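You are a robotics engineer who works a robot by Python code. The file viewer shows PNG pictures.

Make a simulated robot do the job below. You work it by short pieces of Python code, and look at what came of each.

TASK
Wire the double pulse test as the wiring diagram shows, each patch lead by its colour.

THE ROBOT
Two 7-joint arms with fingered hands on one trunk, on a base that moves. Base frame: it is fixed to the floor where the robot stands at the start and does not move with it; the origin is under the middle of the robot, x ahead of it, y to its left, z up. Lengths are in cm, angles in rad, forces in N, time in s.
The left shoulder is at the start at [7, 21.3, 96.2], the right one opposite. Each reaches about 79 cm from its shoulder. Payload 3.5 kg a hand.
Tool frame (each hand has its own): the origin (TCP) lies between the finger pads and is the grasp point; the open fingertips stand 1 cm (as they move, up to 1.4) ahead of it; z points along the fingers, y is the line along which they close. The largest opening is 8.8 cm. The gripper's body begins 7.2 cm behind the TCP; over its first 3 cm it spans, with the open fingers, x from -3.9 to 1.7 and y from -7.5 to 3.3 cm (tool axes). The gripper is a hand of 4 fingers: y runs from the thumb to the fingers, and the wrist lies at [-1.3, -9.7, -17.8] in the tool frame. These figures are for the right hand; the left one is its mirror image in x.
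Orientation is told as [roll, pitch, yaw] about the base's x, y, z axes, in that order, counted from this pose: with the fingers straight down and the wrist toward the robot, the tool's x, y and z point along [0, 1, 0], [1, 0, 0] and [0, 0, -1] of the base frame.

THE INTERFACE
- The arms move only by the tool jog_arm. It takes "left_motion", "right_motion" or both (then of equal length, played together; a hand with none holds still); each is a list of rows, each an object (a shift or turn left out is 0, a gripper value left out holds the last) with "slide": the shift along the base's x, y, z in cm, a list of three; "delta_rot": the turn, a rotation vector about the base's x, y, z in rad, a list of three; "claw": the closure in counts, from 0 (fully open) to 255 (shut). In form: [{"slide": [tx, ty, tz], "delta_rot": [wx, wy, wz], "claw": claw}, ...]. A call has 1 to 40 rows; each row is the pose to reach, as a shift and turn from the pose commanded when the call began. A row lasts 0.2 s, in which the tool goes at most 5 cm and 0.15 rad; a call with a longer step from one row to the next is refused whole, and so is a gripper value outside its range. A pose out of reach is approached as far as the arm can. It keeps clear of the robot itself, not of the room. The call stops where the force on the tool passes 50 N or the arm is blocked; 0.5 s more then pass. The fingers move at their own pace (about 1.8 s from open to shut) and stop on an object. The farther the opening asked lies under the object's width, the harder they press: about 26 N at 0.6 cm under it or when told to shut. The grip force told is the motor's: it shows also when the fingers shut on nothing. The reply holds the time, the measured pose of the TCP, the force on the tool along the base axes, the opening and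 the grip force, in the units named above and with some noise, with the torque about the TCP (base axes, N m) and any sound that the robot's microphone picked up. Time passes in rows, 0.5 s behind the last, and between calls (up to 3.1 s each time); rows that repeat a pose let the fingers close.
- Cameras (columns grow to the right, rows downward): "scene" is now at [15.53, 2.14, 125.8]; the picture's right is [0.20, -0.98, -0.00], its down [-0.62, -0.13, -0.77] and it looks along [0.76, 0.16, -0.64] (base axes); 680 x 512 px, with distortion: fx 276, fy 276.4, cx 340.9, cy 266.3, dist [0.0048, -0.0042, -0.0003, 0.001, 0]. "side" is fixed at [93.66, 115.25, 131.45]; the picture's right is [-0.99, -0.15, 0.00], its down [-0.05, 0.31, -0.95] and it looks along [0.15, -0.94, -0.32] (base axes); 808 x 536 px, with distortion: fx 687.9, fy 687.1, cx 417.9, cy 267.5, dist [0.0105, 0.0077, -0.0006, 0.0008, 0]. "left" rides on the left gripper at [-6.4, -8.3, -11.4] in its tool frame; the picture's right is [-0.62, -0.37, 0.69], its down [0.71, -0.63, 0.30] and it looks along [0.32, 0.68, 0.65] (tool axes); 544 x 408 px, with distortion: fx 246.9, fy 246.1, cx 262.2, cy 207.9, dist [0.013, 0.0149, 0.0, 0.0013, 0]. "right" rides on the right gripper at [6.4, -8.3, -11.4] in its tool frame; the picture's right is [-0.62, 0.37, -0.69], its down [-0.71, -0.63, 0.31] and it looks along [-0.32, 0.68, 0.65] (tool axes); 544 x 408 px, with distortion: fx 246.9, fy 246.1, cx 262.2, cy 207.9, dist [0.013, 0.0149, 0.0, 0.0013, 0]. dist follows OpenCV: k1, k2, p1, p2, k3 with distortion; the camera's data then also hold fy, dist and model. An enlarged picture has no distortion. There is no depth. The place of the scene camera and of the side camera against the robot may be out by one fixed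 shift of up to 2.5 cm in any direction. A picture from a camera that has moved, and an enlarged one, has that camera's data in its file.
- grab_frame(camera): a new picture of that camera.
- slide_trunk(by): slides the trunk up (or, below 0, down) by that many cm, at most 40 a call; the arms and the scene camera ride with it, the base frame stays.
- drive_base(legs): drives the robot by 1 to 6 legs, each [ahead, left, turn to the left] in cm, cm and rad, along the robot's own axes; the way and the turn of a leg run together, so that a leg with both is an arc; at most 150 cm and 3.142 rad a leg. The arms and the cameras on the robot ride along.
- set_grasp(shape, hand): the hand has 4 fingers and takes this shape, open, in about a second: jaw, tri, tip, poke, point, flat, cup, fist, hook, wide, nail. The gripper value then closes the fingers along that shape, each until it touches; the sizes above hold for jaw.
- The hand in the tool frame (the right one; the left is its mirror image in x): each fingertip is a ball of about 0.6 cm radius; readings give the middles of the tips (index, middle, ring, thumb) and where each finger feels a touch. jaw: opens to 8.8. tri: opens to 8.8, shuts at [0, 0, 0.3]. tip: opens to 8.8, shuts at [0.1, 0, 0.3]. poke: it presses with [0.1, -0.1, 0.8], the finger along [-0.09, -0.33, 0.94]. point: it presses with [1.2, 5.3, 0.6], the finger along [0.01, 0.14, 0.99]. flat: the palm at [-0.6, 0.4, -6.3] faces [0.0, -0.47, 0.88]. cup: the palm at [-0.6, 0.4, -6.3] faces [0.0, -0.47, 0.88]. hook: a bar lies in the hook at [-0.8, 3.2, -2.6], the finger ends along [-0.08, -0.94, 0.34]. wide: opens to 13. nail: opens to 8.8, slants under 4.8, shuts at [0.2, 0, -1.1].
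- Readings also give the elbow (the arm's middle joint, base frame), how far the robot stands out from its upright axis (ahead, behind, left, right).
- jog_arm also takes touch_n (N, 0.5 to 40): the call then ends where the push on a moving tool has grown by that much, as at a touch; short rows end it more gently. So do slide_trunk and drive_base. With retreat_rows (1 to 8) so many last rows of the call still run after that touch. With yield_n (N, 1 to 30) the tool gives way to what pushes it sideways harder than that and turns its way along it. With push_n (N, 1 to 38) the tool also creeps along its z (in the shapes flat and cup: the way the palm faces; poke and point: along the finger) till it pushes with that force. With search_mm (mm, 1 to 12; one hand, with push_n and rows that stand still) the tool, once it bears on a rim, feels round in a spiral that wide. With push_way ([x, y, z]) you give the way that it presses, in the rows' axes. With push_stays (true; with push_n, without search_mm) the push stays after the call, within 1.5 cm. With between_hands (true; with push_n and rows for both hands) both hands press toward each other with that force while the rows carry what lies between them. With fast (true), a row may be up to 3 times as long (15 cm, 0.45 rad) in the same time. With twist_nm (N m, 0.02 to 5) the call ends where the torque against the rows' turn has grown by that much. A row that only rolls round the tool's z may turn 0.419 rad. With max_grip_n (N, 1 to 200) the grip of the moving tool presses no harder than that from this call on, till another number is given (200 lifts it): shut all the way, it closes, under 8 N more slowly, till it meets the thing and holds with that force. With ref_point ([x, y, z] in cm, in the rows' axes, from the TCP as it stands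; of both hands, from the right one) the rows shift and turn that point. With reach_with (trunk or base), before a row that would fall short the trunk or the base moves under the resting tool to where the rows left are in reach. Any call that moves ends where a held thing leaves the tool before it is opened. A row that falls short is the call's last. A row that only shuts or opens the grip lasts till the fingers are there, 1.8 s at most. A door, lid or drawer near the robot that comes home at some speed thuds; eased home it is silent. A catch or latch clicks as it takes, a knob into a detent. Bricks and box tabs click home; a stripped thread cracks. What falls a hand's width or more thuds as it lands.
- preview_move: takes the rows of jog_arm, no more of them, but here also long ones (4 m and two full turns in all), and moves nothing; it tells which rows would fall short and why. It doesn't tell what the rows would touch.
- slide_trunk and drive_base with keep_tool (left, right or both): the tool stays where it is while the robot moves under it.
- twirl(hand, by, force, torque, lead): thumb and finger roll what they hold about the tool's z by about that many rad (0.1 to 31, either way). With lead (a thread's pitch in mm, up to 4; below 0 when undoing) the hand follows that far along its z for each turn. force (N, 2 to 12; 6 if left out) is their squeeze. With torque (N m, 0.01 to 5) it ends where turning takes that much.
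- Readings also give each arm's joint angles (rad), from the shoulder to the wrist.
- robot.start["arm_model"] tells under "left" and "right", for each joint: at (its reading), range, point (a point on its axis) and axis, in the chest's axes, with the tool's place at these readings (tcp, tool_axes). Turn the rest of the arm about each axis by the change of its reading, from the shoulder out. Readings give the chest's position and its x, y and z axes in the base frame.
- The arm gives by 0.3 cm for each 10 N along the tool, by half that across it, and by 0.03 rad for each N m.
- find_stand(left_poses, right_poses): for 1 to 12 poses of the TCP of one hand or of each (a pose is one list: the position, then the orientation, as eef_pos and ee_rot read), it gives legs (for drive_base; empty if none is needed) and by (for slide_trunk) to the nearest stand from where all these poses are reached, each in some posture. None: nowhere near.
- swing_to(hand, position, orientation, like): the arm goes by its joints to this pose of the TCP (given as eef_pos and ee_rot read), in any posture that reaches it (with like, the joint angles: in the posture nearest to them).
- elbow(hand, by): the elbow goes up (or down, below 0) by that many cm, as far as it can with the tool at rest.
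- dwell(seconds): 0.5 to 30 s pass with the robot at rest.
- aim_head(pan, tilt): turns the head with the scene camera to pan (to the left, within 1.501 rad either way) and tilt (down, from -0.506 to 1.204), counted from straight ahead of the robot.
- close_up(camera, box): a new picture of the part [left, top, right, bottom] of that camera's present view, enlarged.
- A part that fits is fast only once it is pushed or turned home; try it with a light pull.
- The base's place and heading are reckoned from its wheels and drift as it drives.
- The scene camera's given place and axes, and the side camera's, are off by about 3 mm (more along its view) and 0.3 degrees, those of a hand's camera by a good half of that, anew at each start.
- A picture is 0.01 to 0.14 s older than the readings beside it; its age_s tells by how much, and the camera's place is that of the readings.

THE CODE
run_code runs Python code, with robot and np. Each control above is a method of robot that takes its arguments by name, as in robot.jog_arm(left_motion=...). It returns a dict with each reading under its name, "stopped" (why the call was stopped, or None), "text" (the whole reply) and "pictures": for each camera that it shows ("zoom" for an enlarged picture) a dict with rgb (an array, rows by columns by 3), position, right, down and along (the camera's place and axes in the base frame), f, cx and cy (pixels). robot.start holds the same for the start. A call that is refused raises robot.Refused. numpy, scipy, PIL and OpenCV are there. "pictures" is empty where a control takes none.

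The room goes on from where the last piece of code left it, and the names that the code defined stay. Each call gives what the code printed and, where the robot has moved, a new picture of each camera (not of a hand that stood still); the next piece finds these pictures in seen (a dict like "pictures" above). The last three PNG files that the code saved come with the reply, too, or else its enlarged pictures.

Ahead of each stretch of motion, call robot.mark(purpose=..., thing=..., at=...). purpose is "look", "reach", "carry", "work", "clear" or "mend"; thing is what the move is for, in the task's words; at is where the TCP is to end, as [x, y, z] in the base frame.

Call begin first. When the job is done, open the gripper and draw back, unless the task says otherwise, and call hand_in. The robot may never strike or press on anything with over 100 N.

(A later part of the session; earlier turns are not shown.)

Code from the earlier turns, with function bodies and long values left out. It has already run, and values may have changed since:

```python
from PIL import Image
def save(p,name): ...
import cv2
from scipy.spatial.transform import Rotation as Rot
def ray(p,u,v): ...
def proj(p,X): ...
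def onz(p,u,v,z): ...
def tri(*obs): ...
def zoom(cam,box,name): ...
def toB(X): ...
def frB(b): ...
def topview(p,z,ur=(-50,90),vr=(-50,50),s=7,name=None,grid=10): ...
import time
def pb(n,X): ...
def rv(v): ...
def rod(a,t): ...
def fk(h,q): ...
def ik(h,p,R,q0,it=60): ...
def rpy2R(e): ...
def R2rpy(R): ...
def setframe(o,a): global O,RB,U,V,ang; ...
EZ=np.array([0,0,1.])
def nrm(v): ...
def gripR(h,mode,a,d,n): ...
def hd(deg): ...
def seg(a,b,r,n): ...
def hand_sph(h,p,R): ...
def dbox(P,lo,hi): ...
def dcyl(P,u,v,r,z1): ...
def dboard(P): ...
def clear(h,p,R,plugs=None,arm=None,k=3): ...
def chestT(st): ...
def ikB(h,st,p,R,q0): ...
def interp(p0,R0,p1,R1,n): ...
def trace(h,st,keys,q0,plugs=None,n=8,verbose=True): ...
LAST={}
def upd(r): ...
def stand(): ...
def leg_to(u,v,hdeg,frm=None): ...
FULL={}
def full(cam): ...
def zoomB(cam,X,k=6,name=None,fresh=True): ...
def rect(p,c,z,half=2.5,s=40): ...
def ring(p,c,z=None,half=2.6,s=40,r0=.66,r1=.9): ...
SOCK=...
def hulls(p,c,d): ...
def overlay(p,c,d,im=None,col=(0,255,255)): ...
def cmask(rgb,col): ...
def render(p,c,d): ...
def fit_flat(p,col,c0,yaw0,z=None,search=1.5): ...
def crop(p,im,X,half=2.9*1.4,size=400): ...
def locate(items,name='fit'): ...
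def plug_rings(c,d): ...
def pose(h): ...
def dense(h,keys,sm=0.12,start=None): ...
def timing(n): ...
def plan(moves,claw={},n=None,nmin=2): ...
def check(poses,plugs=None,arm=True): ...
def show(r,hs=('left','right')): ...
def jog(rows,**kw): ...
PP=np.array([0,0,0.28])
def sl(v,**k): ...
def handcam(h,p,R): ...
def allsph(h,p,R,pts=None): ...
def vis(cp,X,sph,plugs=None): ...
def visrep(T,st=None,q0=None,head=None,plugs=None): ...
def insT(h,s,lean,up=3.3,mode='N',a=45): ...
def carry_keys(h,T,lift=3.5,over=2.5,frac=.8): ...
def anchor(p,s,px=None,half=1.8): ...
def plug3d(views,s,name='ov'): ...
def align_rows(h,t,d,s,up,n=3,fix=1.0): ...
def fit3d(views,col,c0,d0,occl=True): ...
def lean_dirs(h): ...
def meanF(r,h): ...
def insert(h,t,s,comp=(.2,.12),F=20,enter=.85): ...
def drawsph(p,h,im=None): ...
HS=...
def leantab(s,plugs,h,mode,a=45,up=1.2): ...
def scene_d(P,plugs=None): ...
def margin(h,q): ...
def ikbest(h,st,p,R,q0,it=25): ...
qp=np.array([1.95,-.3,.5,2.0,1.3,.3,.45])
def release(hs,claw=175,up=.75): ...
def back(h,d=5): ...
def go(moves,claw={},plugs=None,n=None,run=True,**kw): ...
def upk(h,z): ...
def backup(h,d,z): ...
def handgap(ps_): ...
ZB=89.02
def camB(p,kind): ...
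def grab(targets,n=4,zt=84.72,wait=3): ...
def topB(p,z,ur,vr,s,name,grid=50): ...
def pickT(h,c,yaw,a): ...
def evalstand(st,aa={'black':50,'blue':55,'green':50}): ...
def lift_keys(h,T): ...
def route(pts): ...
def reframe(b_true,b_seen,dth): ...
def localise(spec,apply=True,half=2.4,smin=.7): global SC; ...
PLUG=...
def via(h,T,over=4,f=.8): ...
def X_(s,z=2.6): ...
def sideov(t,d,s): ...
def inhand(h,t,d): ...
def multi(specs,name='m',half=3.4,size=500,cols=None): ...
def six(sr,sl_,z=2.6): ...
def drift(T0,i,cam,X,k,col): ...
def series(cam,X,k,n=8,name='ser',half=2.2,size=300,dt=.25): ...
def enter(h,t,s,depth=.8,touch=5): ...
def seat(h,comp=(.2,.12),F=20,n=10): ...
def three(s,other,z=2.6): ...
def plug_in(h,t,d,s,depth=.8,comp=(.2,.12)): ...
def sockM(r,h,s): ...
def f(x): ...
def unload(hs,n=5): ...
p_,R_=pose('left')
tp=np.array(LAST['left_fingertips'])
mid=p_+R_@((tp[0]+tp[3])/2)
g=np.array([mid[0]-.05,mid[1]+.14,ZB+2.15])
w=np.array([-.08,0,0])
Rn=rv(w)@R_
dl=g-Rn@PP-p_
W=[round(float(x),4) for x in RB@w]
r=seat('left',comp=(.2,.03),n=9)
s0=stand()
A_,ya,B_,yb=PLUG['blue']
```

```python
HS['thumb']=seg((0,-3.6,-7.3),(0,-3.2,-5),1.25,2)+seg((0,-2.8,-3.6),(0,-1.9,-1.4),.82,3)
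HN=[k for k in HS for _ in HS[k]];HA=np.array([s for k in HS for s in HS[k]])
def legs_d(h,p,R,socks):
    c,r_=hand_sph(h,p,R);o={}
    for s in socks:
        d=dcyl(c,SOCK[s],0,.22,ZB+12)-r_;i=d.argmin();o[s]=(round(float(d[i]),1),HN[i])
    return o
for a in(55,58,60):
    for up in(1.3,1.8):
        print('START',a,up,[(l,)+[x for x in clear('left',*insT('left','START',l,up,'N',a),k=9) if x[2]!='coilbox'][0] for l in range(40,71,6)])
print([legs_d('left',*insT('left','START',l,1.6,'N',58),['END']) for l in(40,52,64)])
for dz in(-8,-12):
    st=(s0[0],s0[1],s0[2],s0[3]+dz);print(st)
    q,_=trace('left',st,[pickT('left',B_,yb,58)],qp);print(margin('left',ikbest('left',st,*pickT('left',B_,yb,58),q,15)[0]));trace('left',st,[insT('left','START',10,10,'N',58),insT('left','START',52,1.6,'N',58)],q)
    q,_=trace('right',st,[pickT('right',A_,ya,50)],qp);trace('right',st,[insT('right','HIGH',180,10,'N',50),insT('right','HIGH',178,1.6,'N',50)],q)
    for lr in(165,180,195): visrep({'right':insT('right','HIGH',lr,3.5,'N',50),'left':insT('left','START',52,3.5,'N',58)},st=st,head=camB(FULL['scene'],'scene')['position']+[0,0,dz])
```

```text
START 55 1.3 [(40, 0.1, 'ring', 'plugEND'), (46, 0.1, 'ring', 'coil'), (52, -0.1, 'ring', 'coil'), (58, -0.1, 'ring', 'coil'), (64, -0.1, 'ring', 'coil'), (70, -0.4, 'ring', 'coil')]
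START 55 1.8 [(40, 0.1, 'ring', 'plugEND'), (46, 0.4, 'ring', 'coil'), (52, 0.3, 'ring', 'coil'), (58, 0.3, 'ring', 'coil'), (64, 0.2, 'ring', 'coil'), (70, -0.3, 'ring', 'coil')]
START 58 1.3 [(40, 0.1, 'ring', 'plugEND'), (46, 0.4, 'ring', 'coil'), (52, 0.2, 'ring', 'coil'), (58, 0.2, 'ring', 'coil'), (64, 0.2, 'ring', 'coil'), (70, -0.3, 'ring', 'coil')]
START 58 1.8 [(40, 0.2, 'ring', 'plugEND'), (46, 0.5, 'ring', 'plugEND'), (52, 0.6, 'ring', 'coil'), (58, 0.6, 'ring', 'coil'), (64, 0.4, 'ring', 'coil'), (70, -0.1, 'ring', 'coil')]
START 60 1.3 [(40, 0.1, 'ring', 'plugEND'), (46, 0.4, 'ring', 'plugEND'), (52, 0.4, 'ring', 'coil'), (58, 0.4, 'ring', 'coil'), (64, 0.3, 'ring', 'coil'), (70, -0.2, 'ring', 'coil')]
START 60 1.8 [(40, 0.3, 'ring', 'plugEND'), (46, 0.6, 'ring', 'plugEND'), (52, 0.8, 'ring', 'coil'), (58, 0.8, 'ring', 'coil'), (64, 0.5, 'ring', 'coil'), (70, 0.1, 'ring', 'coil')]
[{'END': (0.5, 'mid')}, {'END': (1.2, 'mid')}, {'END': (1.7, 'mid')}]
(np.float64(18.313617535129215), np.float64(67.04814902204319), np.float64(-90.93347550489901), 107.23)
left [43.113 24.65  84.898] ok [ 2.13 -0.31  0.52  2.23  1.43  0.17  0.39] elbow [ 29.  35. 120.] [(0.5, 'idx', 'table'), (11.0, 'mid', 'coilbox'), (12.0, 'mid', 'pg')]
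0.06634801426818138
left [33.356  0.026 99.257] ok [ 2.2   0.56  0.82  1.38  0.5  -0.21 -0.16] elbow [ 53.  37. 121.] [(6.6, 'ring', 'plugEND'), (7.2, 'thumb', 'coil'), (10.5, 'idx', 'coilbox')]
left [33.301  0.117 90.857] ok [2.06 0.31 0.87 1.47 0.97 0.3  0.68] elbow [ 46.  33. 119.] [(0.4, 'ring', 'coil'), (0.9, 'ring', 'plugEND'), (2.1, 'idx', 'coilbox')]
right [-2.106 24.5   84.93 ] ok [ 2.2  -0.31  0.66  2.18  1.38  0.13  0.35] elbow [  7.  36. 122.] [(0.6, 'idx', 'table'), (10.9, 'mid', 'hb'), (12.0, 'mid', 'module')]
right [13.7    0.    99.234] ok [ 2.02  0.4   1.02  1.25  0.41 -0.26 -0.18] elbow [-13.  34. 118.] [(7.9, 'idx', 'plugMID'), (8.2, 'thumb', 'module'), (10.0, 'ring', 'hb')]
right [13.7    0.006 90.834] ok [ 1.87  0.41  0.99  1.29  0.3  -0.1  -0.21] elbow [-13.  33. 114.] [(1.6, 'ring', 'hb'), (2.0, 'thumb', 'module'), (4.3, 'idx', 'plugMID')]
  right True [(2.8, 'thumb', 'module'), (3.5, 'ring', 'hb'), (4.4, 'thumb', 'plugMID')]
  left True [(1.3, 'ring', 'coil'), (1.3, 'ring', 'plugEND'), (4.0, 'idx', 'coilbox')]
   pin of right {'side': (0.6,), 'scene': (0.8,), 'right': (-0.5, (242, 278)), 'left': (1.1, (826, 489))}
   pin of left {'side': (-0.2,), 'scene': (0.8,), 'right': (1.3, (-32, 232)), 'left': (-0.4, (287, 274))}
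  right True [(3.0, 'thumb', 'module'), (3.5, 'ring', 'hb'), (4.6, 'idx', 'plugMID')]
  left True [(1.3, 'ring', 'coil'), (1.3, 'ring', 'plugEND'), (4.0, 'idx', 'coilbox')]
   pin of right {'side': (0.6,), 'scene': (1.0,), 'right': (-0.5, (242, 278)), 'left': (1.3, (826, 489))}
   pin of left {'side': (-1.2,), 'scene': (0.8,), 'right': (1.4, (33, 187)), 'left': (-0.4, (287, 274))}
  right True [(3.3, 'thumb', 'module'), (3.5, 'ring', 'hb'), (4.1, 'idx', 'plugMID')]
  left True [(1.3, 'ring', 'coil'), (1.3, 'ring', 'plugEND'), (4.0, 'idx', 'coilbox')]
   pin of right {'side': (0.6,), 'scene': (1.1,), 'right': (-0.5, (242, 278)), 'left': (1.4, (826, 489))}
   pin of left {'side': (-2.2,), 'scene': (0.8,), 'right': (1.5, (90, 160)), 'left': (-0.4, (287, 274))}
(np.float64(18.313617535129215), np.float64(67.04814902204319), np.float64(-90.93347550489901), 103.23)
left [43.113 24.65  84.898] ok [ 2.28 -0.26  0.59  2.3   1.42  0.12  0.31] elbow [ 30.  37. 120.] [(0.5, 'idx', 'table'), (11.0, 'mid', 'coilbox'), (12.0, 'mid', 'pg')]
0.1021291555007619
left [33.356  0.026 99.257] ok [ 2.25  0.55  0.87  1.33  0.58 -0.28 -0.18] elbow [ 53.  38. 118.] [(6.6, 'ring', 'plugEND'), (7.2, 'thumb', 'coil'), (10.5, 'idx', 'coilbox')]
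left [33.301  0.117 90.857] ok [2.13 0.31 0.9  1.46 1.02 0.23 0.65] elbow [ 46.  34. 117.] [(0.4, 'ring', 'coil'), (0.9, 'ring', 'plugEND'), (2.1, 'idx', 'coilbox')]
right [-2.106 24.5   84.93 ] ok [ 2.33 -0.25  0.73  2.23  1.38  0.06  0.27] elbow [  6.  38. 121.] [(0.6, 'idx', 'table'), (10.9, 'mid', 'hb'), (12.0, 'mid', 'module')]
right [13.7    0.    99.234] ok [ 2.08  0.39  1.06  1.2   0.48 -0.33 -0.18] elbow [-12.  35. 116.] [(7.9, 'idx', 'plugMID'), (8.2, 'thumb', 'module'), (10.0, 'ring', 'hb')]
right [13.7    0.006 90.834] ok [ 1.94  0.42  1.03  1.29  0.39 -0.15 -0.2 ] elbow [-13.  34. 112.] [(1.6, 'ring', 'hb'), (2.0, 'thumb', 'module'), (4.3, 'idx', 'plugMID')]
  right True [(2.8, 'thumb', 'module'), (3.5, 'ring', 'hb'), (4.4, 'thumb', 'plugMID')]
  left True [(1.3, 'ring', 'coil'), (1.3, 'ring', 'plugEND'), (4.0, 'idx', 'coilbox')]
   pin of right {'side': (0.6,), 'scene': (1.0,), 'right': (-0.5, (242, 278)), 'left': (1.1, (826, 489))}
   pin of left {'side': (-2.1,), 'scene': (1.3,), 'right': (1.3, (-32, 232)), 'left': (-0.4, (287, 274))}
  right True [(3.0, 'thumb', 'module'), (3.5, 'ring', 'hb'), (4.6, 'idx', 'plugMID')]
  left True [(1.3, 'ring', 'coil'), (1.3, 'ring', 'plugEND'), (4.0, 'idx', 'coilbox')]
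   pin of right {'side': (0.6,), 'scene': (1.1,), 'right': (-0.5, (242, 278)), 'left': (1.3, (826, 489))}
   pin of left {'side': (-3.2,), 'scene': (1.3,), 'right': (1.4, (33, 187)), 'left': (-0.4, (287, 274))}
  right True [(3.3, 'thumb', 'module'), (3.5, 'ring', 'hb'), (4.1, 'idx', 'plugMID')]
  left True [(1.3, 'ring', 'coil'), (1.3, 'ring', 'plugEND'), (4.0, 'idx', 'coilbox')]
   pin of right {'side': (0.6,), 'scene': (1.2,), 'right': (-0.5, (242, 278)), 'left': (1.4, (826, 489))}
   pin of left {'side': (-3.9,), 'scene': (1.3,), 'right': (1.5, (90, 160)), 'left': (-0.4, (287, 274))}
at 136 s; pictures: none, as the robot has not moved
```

```python
robot.mark(purpose='clear',thing='yellow patch lead',at=list(frB(back('left')[0])))
r=unload(['left'],n=4)
def leave(mv,claw=178,run=True,n=None,up=.15):
    rows,ps_=plan(mv,n=n);check(ps_)
    for k in rows:
        for x in rows[k]: x['slide'][2]+=up
        rows[k]=[sl([0,0,up],claw=claw) for _ in range(3)]+rows[k]
    if len(ps_)==2: print('hand gap',handgap(ps_).min())
    t=robot.preview_move(**rows)['text'].split('\n');print([l for l in t if 'fingertips' not in l])
    if run and t[0].startswith('every row'): return jog(rows)
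DZ=10;aL,aR=59,50
TpR=pickT('right',A_,ya,aR);TpL=pickT('left',B_,yb,aL)
def hov(T,z): return (T[0]+[0,0,z],T[1])
def halfway(h,T,f,p): R0=pose(h)[1];w=Rot.from_matrix(T[1]@R0.T).as_rotvec();return (np.array(p,float),rv(w*f)@R0)
mv={'right':[backup('right',5,.5),halfway('right',TpR,.35,(10,11,100)),hov(TpR,DZ+2.5)],'left':[backup('left',5,.5),halfway('left',TpL,.35,(45,10,100)),hov(TpL,DZ+2.5)]}
robot.mark(purpose='reach',thing='both plugs of the blue patch lead',at=list(frB(TpL[0]+[0,0,2.5])))
r=leave(mv)
T=multi([('side',X_('MID'),8),('side',X_('END'),8),('scene',X_('END'),7)],size=400)
```

```text
stopped: None t 137.4
left [40.125  0.356 89.82 ] F [11.378  0.797  1.1  ] w 0.41 g 25.9 tips [-0.12, 0.72, 0.13] [-0.39, 0.0, -0.02] elbow [ 57.  35. 116.] q [1.709, 0.726, 0.695, 1.117, -0.237, -0.408, -0.426]
  > left_mean force: [8.62, -4.59, 4.89]
  > left_touch: [[-0.28, 0.57, 0.63], -, -, [-0.54, 0.1, 0.35]]
  > right_mean force: [-0.56, -1.91, 2.42]
  > right_touch: [[0.11, 0.49, 0.3], -, -, [0.1, -0.68, 0.21]]
  > left joints allow a turn about the tool's z of: [0.698, -1.571]
right 17 rows; ik ok [(1.1, 'idx', 'plugMID', 0), (3.0, 'thumb', 'module', 0), (3.5, 'thumb', 'hb', 0), (8.5, 'thumb', 'table', 0)] q [ 2.42 -0.31  0.68  2.24  1.26  0.03  0.27] elbow [  7.  40. 134.]
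left 17 rows; ik ok [(1.3, 'idx', 'plugEND', 0), (2.2, 'thumb', 'coilbox', 0), (2.4, 'ring', 'pg', 0), (4.3, 'thumb', 'coil', 0)] q [ 2.36 -0.38  0.51  2.31  1.26  0.08  0.32] elbow [ 27.  39. 133.]
hand gap 10.2
["left hand would fall short: row 19, 20 (row 19: the arm would meet the robot's body; short by 1.2 cm and 0.087 rad; another posture of the arm reaches the last pose; with reach_with the robot looks for a place from which the rows are in reach)"]
at 138 s; pictures: scene, left, side, m.png
```

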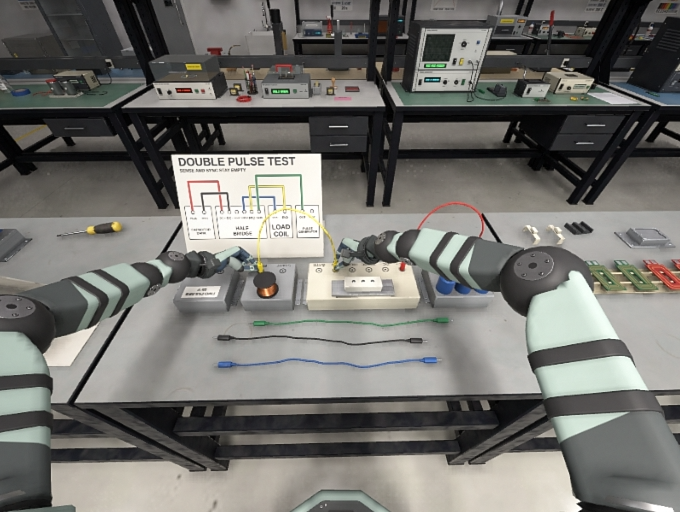

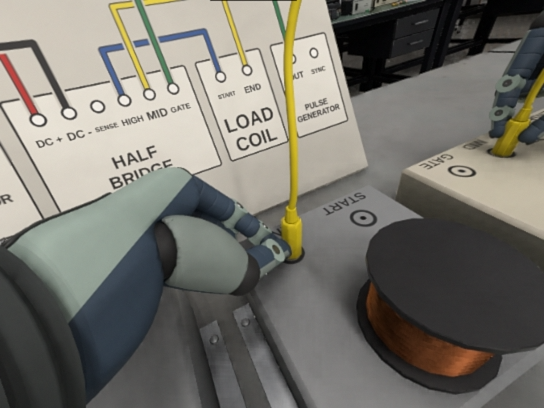

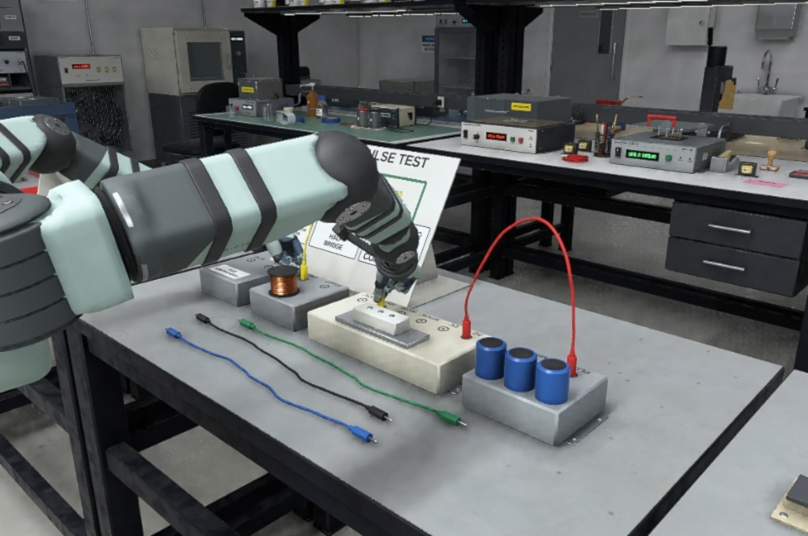

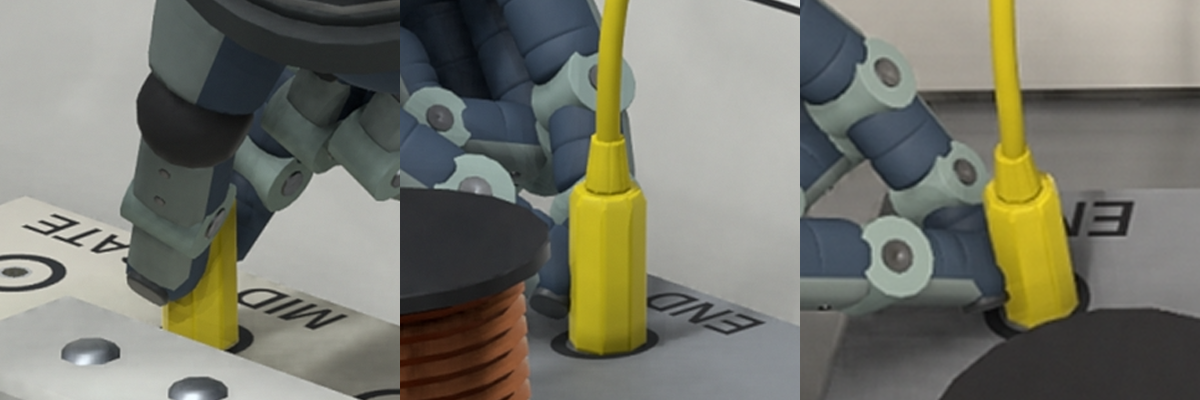

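```python
def prev_variant(dz,aL,du=0,dv=0,aR=50):
    off=np.array([-du,-dv,dz]);TR_=pickT('right',A_,ya,aR);TL_=pickT('left',B_,yb,aL)
    mv={'right':[backup('right',5,.5),halfway('right',TR_,.35,(10,11,100)),(TR_[0]+off+[0,0,2.5],TR_[1]),(TR_[0]+off,TR_[1])],'left':[backup('left',5,.5),halfway('left',TL_,.35,(45,10,100)),(TL_[0]+off+[0,0,2.5],TL_[1]),(TL_[0]+off,TL_[1])]}
    rows,_=plan(mv);t=[l for l in robot.preview_move(**rows)['text'].split('\n') if 'fingertips' not in l];print(dz,aL,du,dv,[x[:130] for x in t])
for args in[(0,55),(0,57),(0,59),(5,57),(5,59),(10,55),(10,57),(0,59,0,3),(5,59,0,3),(10,59,0,3),(5,59,-2,0),(10,59,-2,0)]: prev_variant(*args)
```

```text
0 55 0 0 ['left hand would fall short: row 15, 16, 17 (row 15: the arm would meet the other arm; short by 1.4 cm and 0.087 rad; another postu', 'right hand would fall short: row 16 (row 16: the arm would meet the other arm; short by 1.1 cm and 0.017 rad; another posture of t']
0 57 0 0 ['left hand would fall short: row 15, 16, 17 (row 15: the arm would meet the other arm; short by 1.7 cm and 0.105 rad; another postu', "right hand would fall short: row 15, 16 (row 15: the arm would meet the robot's body; short by 1.8 cm and 0.07 rad; another postur"]
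0 59 0 0 ['left hand would fall short: row 15, 16, 17 (row 15: the arm would meet the other arm; short by 2.2 cm and 0.122 rad; another postu']
5 57 0 0 ['left hand would fall short: row 15, 16, 17 (row 15: the arm would meet the other arm; short by 1.2 cm and 0.087 rad; another postu', "right hand would fall short: row 15, 16 (row 15: the arm would meet the robot's body; short by 1.2 cm and 0.052 rad; another postu"]
5 59 0 0 ["left hand would fall short: row 15, 16, 17 (row 15: the arm would meet the robot's body; short by 1.5 cm and 0.105 rad; another po", "right hand would fall short: row 15, 16 (row 15: the arm would meet the robot's body; short by 1.2 cm and 0.052 rad; another postu"]
10 55 0 0 ["left hand would fall short: row 15, 16, 17 (row 15: the arm would meet the robot's body; short by 0.5 cm and 0.035 rad; another po", 'right hand would fall short: row 16 (row 16: the arm would meet the other arm; short by 0.9 cm and 0.017 rad; another posture of t']
10 57 0 0 ["left hand would fall short: row 15, 16, 17 (row 15: the arm would meet the robot's body; short by 0.7 cm and 0.052 rad; another po", 'right hand would fall short: row 16 (row 16: the arm would meet the other arm; short by 0.9 cm and 0.017 rad; another posture of t']
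0 59 0 3 ['left hand would fall short: row 15, 16, 17 (row 15: the arm would meet the other arm; short by 1.8 cm and 0.122 rad; another postu']
5 59 0 3 ['left hand would fall short: row 15, 16, 17 (row 15: the arm would meet the other arm; short by 1.3 cm and 0.105 rad; another postu']
10 59 0 3 ['left hand would fall short: row 15, 16, 17 (row 15: the arm would meet the other arm; short by 0.8 cm and 0.07 rad; another postur']
5 59 -2 0 ["right hand would fall short: row 15, 16, 17 (row 15: the arm would meet the robot's body; short by 2.2 cm and 0.105 rad; the last "]
10 59 -2 0 ["left hand would fall short: row 15, 16, 17 (row 15: the arm would meet the robot's body; short by 0.7 cm and 0.052 rad; another po"]
at 138 s; pictures: scene, side
```

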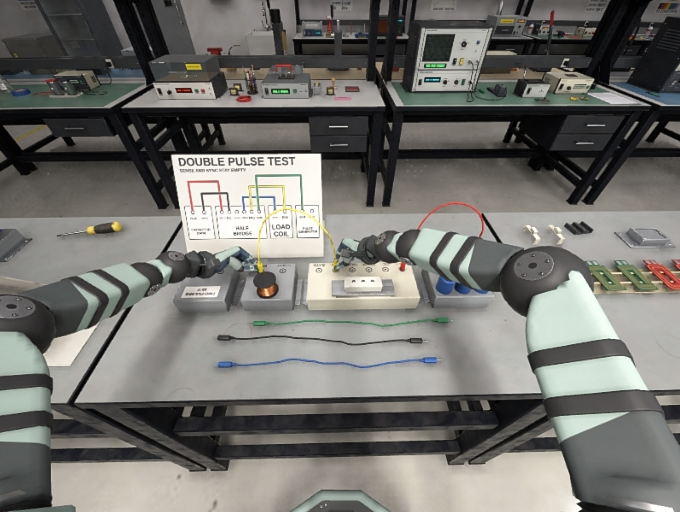

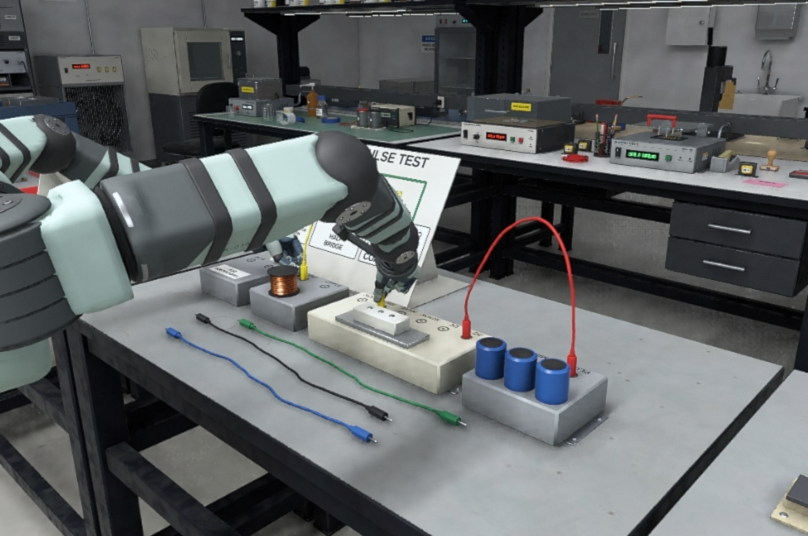

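```python
def prev_variant(dz,aL,aR,du=0,dv=0,upL=0,upR=0):
    off=np.array([-du,-dv,dz]);TR_=pickT('right',A_,ya,aR);TL_=pickT('left',B_,yb,aL)
    mv={'right':[backup('right',5,.5),halfway('right',TR_,.35,(10,11,100)),(TR_[0]+off+[0,0,2.5+upR],TR_[1]),(TR_[0]+off+[0,0,upR],TR_[1])],'left':[backup('left',5,.5),halfway('left',TL_,.35,(45,10,100)),(TL_[0]+off+[0,0,2.5+upL],TL_[1]),(TL_[0]+off+[0,0,upL],TL_[1])]}
    rows,_=plan(mv);t=[l for l in robot.preview_move(**rows)['text'].split('\n') if 'fingertips' not in l];print(dz,aL,aR,du,dv,[x.split('; another')[0].replace('hand would fall short','') for x in t])
for dz,dv in[(0,0),(8,0),(14,0),(8,4),(14,4)]:
    for aL in(56,59): prev_variant(dz,aL,20,0,dv,upR=3)
    for aR in(45,50): prev_variant(dz,25,aR,0,dv,upL=3)
    prev_variant(dz,59,38,0,dv)
```

```text
0 56 20 0 0 ['every row is in reach']
0 59 20 0 0 ['every row is in reach']
0 25 45 0 0 ['every row is in reach']
0 25 50 0 0 ['every row is in reach']
0 59 38 0 0 ['every row is in reach']
8 56 20 0 0 ['every row is in reach']
8 59 20 0 0 ['every row is in reach']
8 25 45 0 0 ['every row is in reach']
8 25 50 0 0 ['every row is in reach']
8 59 38 0 0 ['every row is in reach']
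14 56 20 0 0 ['every row is in reach']
14 59 20 0 0 ['every row is in reach']
14 25 45 0 0 ['every row is in reach']
14 25 50 0 0 ['every row is in reach']
14 59 38 0 0 ['every row is in reach']
8 56 20 0 4 ['every row is in reach']
8 59 20 0 4 ['every row is in reach']
8 25 45 0 4 ['every row is in reach']
8 25 50 0 4 ['every row is in reach']
8 59 38 0 4 ['every row is in reach']
14 56 20 0 4 ['every row is in reach']
14 59 20 0 4 ['every row is in reach']
14 25 45 0 4 ['every row is in reach']
14 25 50 0 4 ['every row is in reach']
14 59 38 0 4 ['every row is in reach']
at 138 s; pictures: scene, side
```

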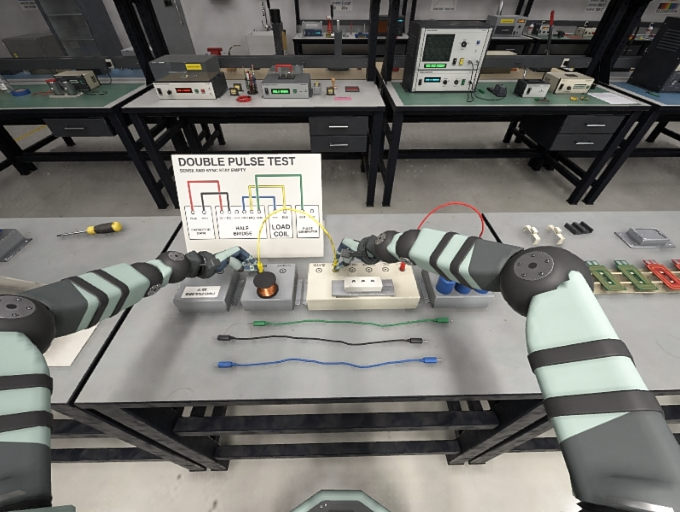

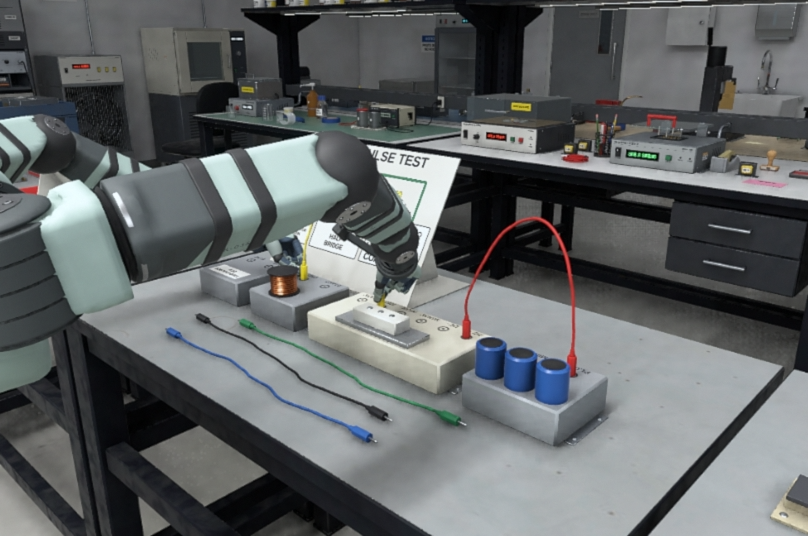

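```python
for dz in(0,8):
    for aL,aR in[(59,42),(59,44),(59,46),(58,45),(57,46)]: prev_variant(dz,aL,aR)
for a in(42,45): print([(l,)+[x for x in clear('right',*insT('right','HIGH',l,1.2,'N',a),k=9)][0] for l in range(180,216,15)],legs_d('right',*insT('right','HIGH',185,1.2,'N',a),['DC+']))
```

```text
0 59 42 0 0 ['right : row 16, 17 (row 16: the arm would meet the other arm; short by 1.1 cm and 0.017 rad']
0 59 44 0 0 ["left : row 15, 16 (row 15: the arm would meet the robot's body; short by 1.0 cm and 0.052 rad", "right : row 16 (row 16: the arm would meet the robot's body; short by 1.0 cm and 0.017 rad"]
0 59 46 0 0 ['left : row 15, 16 (row 15: the arm would meet the other arm; short by 1.3 cm and 0.07 rad', "right : row 15, 16 (row 15: the arm would meet the robot's body; short by 0.9 cm and 0.035 rad"]
0 58 45 0 0 ["left : row 15, 16 (row 15: the arm would meet the robot's body; short by 1.0 cm and 0.052 rad", "right : row 16 (row 16: the arm would meet the robot's body; short by 1.0 cm and 0.017 rad"]
0 57 46 0 0 ["left : row 15, 16, 17 (row 15: the arm would meet the robot's body; short by 1.2 cm and 0.07 rad", "right : row 16, 17 (row 16: the arm would meet the robot's body; short by 1.6 cm and 0.035 rad"]
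8 59 42 0 0 ['every row is in reach']
8 59 44 0 0 ['right : row 16, 17 (row 16: the arm would meet the other arm; short by 1.0 cm and 0.017 rad']
8 59 46 0 0 ["left : row 15, 16, 17 (row 15: the arm would meet the robot's body; short by 0.6 cm and 0.035 rad", "right : row 17 (row 17: the arm would meet the robot's body; short by 1.2 cm and 0.0 rad"]
8 58 45 0 0 ["right : row 16, 17 (row 16: the arm would meet the robot's body; short by 1.5 cm and 0.035 rad"]
8 57 46 0 0 ["left : row 15, 16, 17 (row 15: the arm would meet the robot's body; short by 0.4 cm and 0.017 rad"]
[(180, 0.6, 'ring', 'hb'), (195, 0.6, 'ring', 'hb'), (210, 0.9, 'ring', 'hb')] {'DC+': (1.9, 'flange')}
[(180, 0.9, 'ring', 'hb'), (195, 0.9, 'ring', 'hb'), (210, 1.1, 'ring', 'hb')] {'DC+': (2.1, 'flange')}
at 138 s; pictures: scene, side
```

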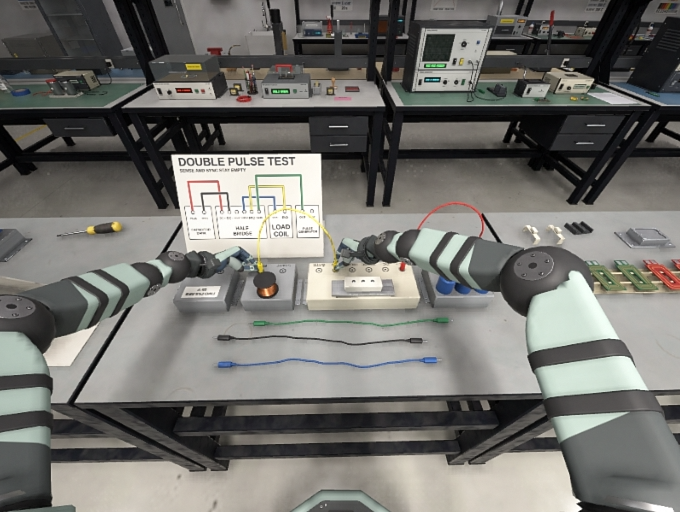

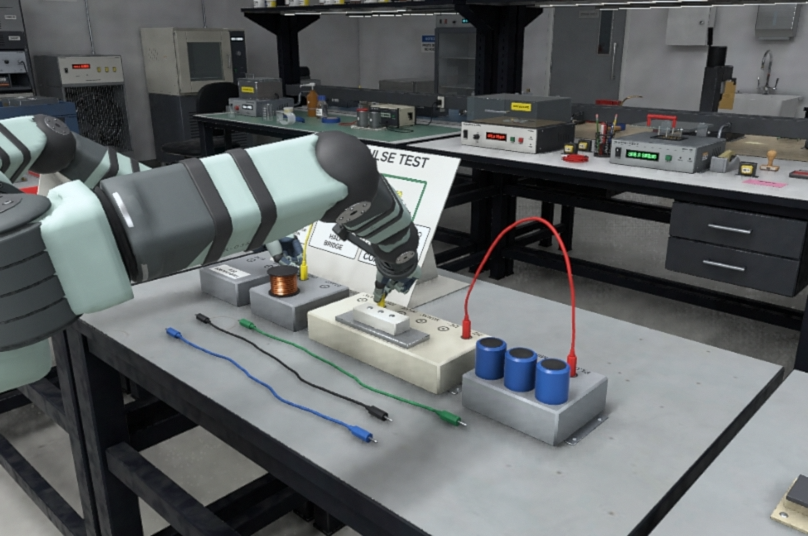

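```python
TpR=pickT('right',A_,ya,50);TpL=pickT('left',B_,yb,59);TwL=pickT('left',B_,yb,32)
rowsR,psR=plan({'right':[backup('right',5,.5),halfway('right',TpR,.35,(10,11,99)),hov(TpR,2.5)]},n=17)
pl0,Rl0=pose('left')
rowsL,psL=plan({'left':[(pl0+[2.5,0,1.5],Rl0),backup('left',6,.8),halfway('left',TwL,.4,(46,11,99)),hov(TwL,4)]},claw={'left':(178,3)},n=20)
rows={'right_motion':[sl([0,0,.1],claw=178) for _ in range(3)]+rowsR['right_motion'],'left_motion':rowsL['left_motion']}
check(psR);check(psL);t=robot.preview_move(**rows)['text'];print(t[:150])
robot.mark(purpose='reach',thing='both plugs of the blue patch lead',at=list(frB(TpR[0]+[0,0,2.5])))
if t.startswith('every'):
    r=jog(rows)
    o=locate([('right','blue',A_,ya,3),('left','blue',B_,yb,3)]);T=multi([('scene',X_('MID'),7),('scene',X_('END'),7),('side',X_('END'),8)],size=400)
```

```text
right 17 rows; ik ok [(1.1, 'idx', 'plugMID', 0), (3.0, 'thumb', 'module', 0), (3.1, 'idx', 'table', 16), (3.5, 'thumb', 'hb', 0)] q [ 2.01 -0.38  0.55  2.07  1.38  0.2   0.42] elbow [  9.  35. 125.]
left 20 rows; ik ok [(1.3, 'idx', 'plugEND', 0), (1.4, 'thumb', 'coilbox', 0), (1.7, 'ring', 'pg', 0), (4.3, 'thumb', 'coil', 0)] q [ 2.24 -0.05  0.41  2.35  1.04  0.5   0.37] elbow [ 36.  35. 131.]
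every row is in reach
left fingertips at the last pose, as now bent (base frame): [[144.1, 10.7, 88.8], [142.8, 12.6, 93.7], [143.7, 12.3, 94.8], [144
stopped: None t 142.7
right [-2.338 24.891 87.42 ] F [-1.302 -0.075 -0.8  ] w 2.54 g 0.0 tips [0.05, 1.89, 0.4] [-0.03, -2.04, 0.35] elbow [  8.  34. 124.] q [1.981, -0.367, 0.571, 2.066, 1.419, 0.22, 0.426]
left [42.659 24.925 89.   ] F [-0.416 -0.792 -0.6  ] w 2.61 g 0.1 tips [-0.03, 1.97, 0.4] [0.04, -1.94, 0.23] elbow [ 35.  35. 132.] q [2.231, -0.072, 0.408, 2.356, 1.04, 0.492, 0.401]
  > left joints allow a turn about the tool's z of: [3.142, -0.349]
  > right joints allow a turn about the tool's z of: [0.0, -2.618]
right blue [-2.254 24.562 84.65 ] 184.2 0.2
left blue [43.25  24.587 84.65 ] -0.7 0.78
at 143 s; pictures: scene, right, left, side, fit.png, m.png
```

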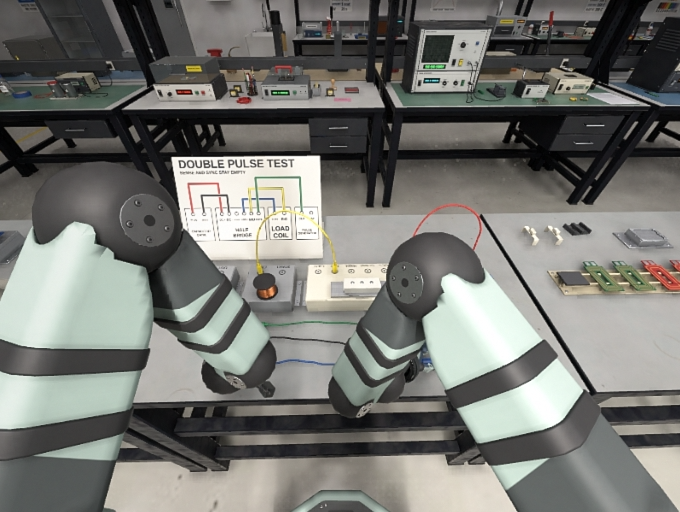

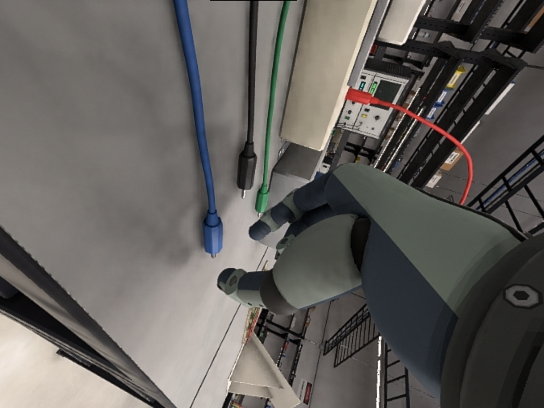

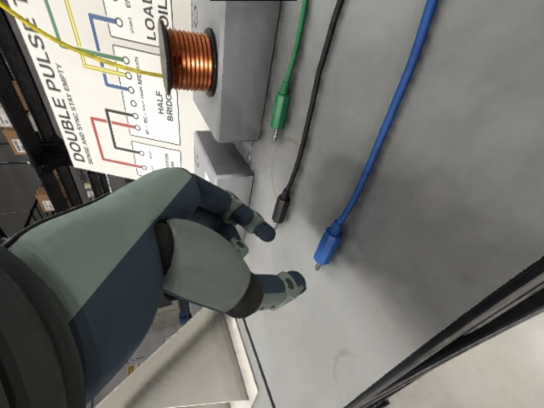

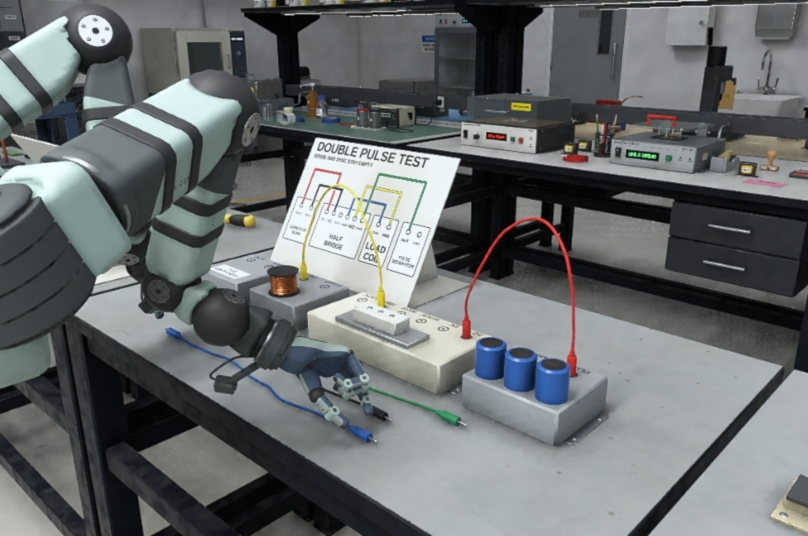

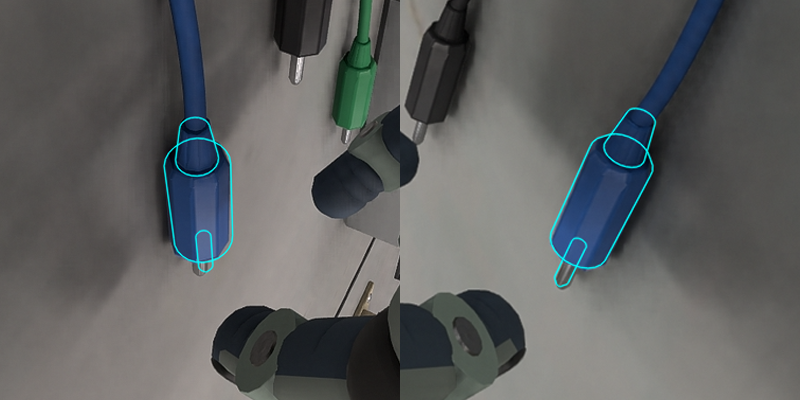

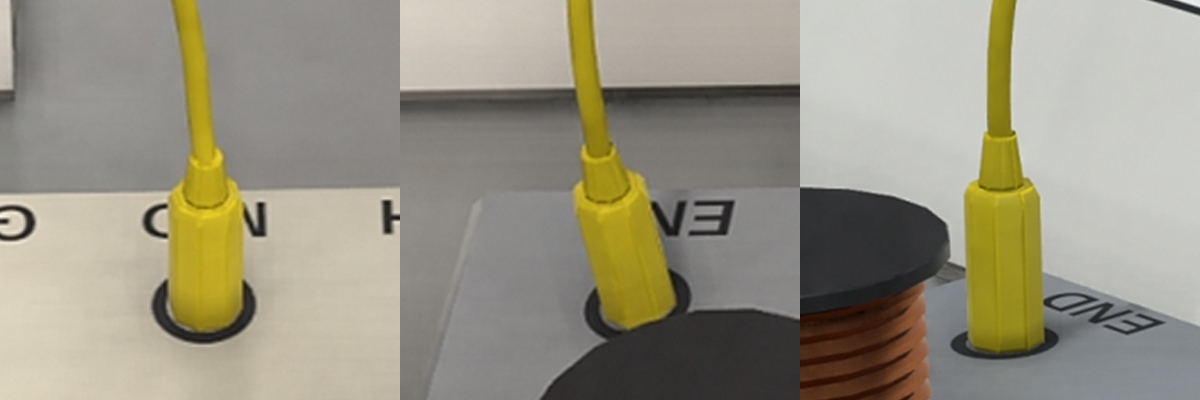

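```python
_cm=cmask
def cmask(rgb,col):
    f=cv2.GaussianBlur(rgb.astype(np.float32),(0,0),.8)+2;R_,G_,B_=f[...,0],f[...,1],f[...,2];s=f.sum(2)
    if col=='blue': return (((B_-R_)/s>.16)&(B_>22)).astype(np.float32)
    if col=='green': return (((G_-np.maximum(R_,B_))/s>.07)&(G_>18)).astype(np.float32)
    return _cm(rgb,col)
o=locate([('right','blue',A_,ya,3),('left','blue',B_,yb,3),('side','blue',B_,yb),('right','green',PLUG['green'][0],180,3),('left','green',PLUG['green'][2],0,3),('side','green',PLUG['green'][0],180)])
M=localise({'scene':['MINUS','DC-','HIGH','GATE','START','OUT']},apply=False);print(np.round(stand(),2))
```

```text
right blue [-2.177 24.593 84.65 ] 183.4 0.7
left blue [43.232 24.611 84.65 ] -0.1 0.89
side blue [43.755 24.751 84.65 ] 0.1 0.92
right green [-7.889 14.173 84.65 ] 183.6 0.9
left green [37.552 13.986 84.65 ] -0.2 0.96
side green [-8.555 14.015 84.65 ] 179.9 0.87
   scene HIGH [-0.006 -0.003] 0.97
   scene GATE [-0.015 -0.008] 0.98
   scene START [-0.06  -0.023] 0.97
[ 18.31  67.05 -90.93 115.77]
at 143 s; pictures: fit.png
```

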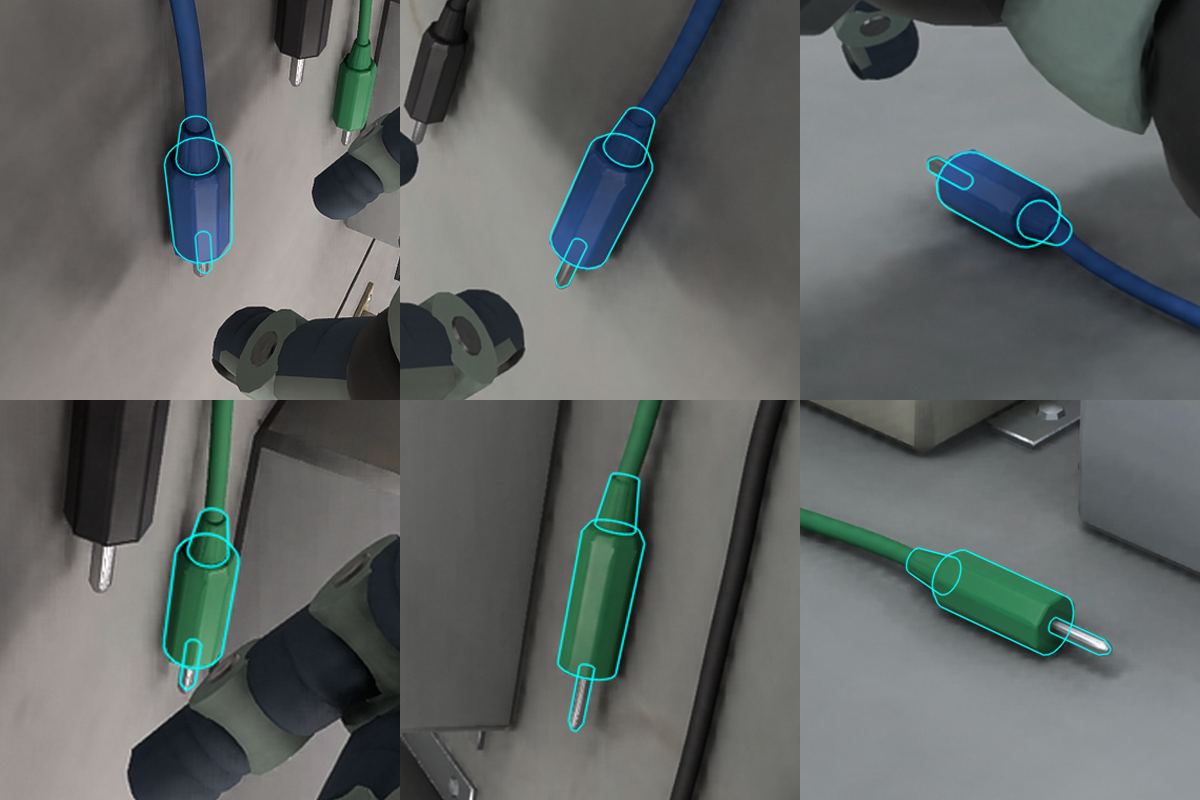

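```python
RR=gripR('right','N',50,hd(180.5),EZ);cA=np.array([-2.3,24.58,0])
robot.mark(purpose='reach',thing='blue patch lead',at=list(frB([-2.1,24.6,84.9])))
r=grab({'right':(cA-.15*hd(180),RR)},n=4,zt=84.68)
T=multi([('right',cA+[0,0,84.7],4),('side',cA+[0,0,85],8)],size=400)
```

```text
right 4 rows; ik ok [(0.6, 'idx', 'table', 3), (10.9, 'mid', 'hb', 3), (12.1, 'mid', 'module', 3), (12.6, 'ring', 'capbox', 2)] q [ 1.88 -0.38  0.52  2.    1.43  0.26  0.43] elbow [  9.  34. 122.]
stopped: None t 144.2
right [-1.887 24.452 84.79 ] F [ 0.584 -0.812  1.9  ] w 2.54 g 0.0 tips [0.05, 1.89, 0.4] [-0.1, -1.96, 0.18] elbow [  8.  34. 121.] q [1.89, -0.386, 0.538, 1.986, 1.44, 0.255, 0.426]
  > right_touch: [[0.19, 2.17, 1.1], -, -, [0.14, -2.32, 1.03]]
  > right joints allow a turn about the tool's z of: [0.0, -2.618]
right corr [-0.049  0.131  0.   ]
stopped: None t 145.4
right [-1.786 24.5   84.84 ] F [ 0.549 -0.591  3.1  ] w 0.0 g 18.0 tips [-0.1, 1.05, 0.48] [0.01, -1.12, 0.37] elbow [  8.  34. 121.] q [1.892, -0.387, 0.539, 1.99, 1.442, 0.255, 0.431]
  > left_mean force: [0.12, -0.45, -0.41]
  > right_mean force: [-0.23, -1.52, 3.42]
  > right_touch: [[0.09, 0.91, 0.78], -, -, [-0.04, -0.76, 0.36]]
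  > right joints allow a turn about the tool's z of: [0.0, -2.618]
right pinch [-2.    24.496 84.66 ]
at 145 s; pictures: scene, right, side, m.png
```

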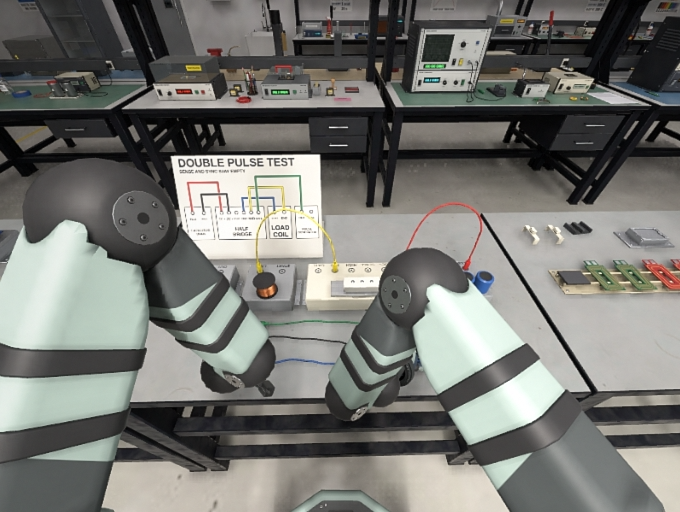

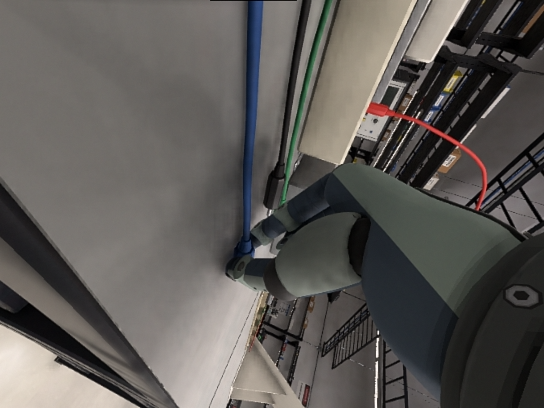

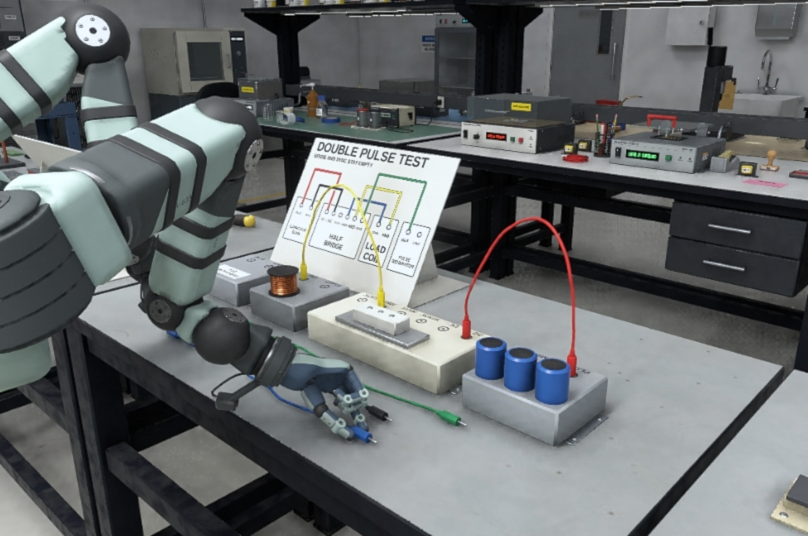

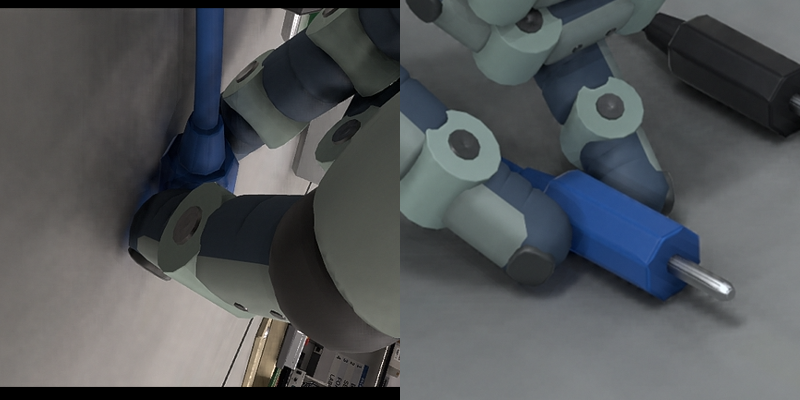

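```python
time.sleep(2);T=multi([('right',cA+[0,0,84.7],4),('side',cA+[0,0,85],8)],size=500)
c,y,sc=fit_flat(T[1],'blue',(-2.7,24.55),180,search=.5);print(c,y,sc)
p_,R_=pose('right');im=overlay(T[1],c,hd(y))
for tp in(LAST['right_fingertips'][0],LAST['right_fingertips'][3]):
    X=p_+R_@np.array(tp);u,v=proj(T[1],X);cv2.circle(im,(int(u),int(v)),int(.6*T[1]['f']/((X-T[1]['position'])@T[1]['along'])),(255,255,0),1);print(X)
Image.fromarray(im).save('ov.png')
```

```text
[-2.806 24.656 84.65 ] 176.23718550349392 0.72932255
[-2.207 23.443 84.618]
[-2.075 25.614 84.585]
at 145 s; pictures: m.png, ov.png
```

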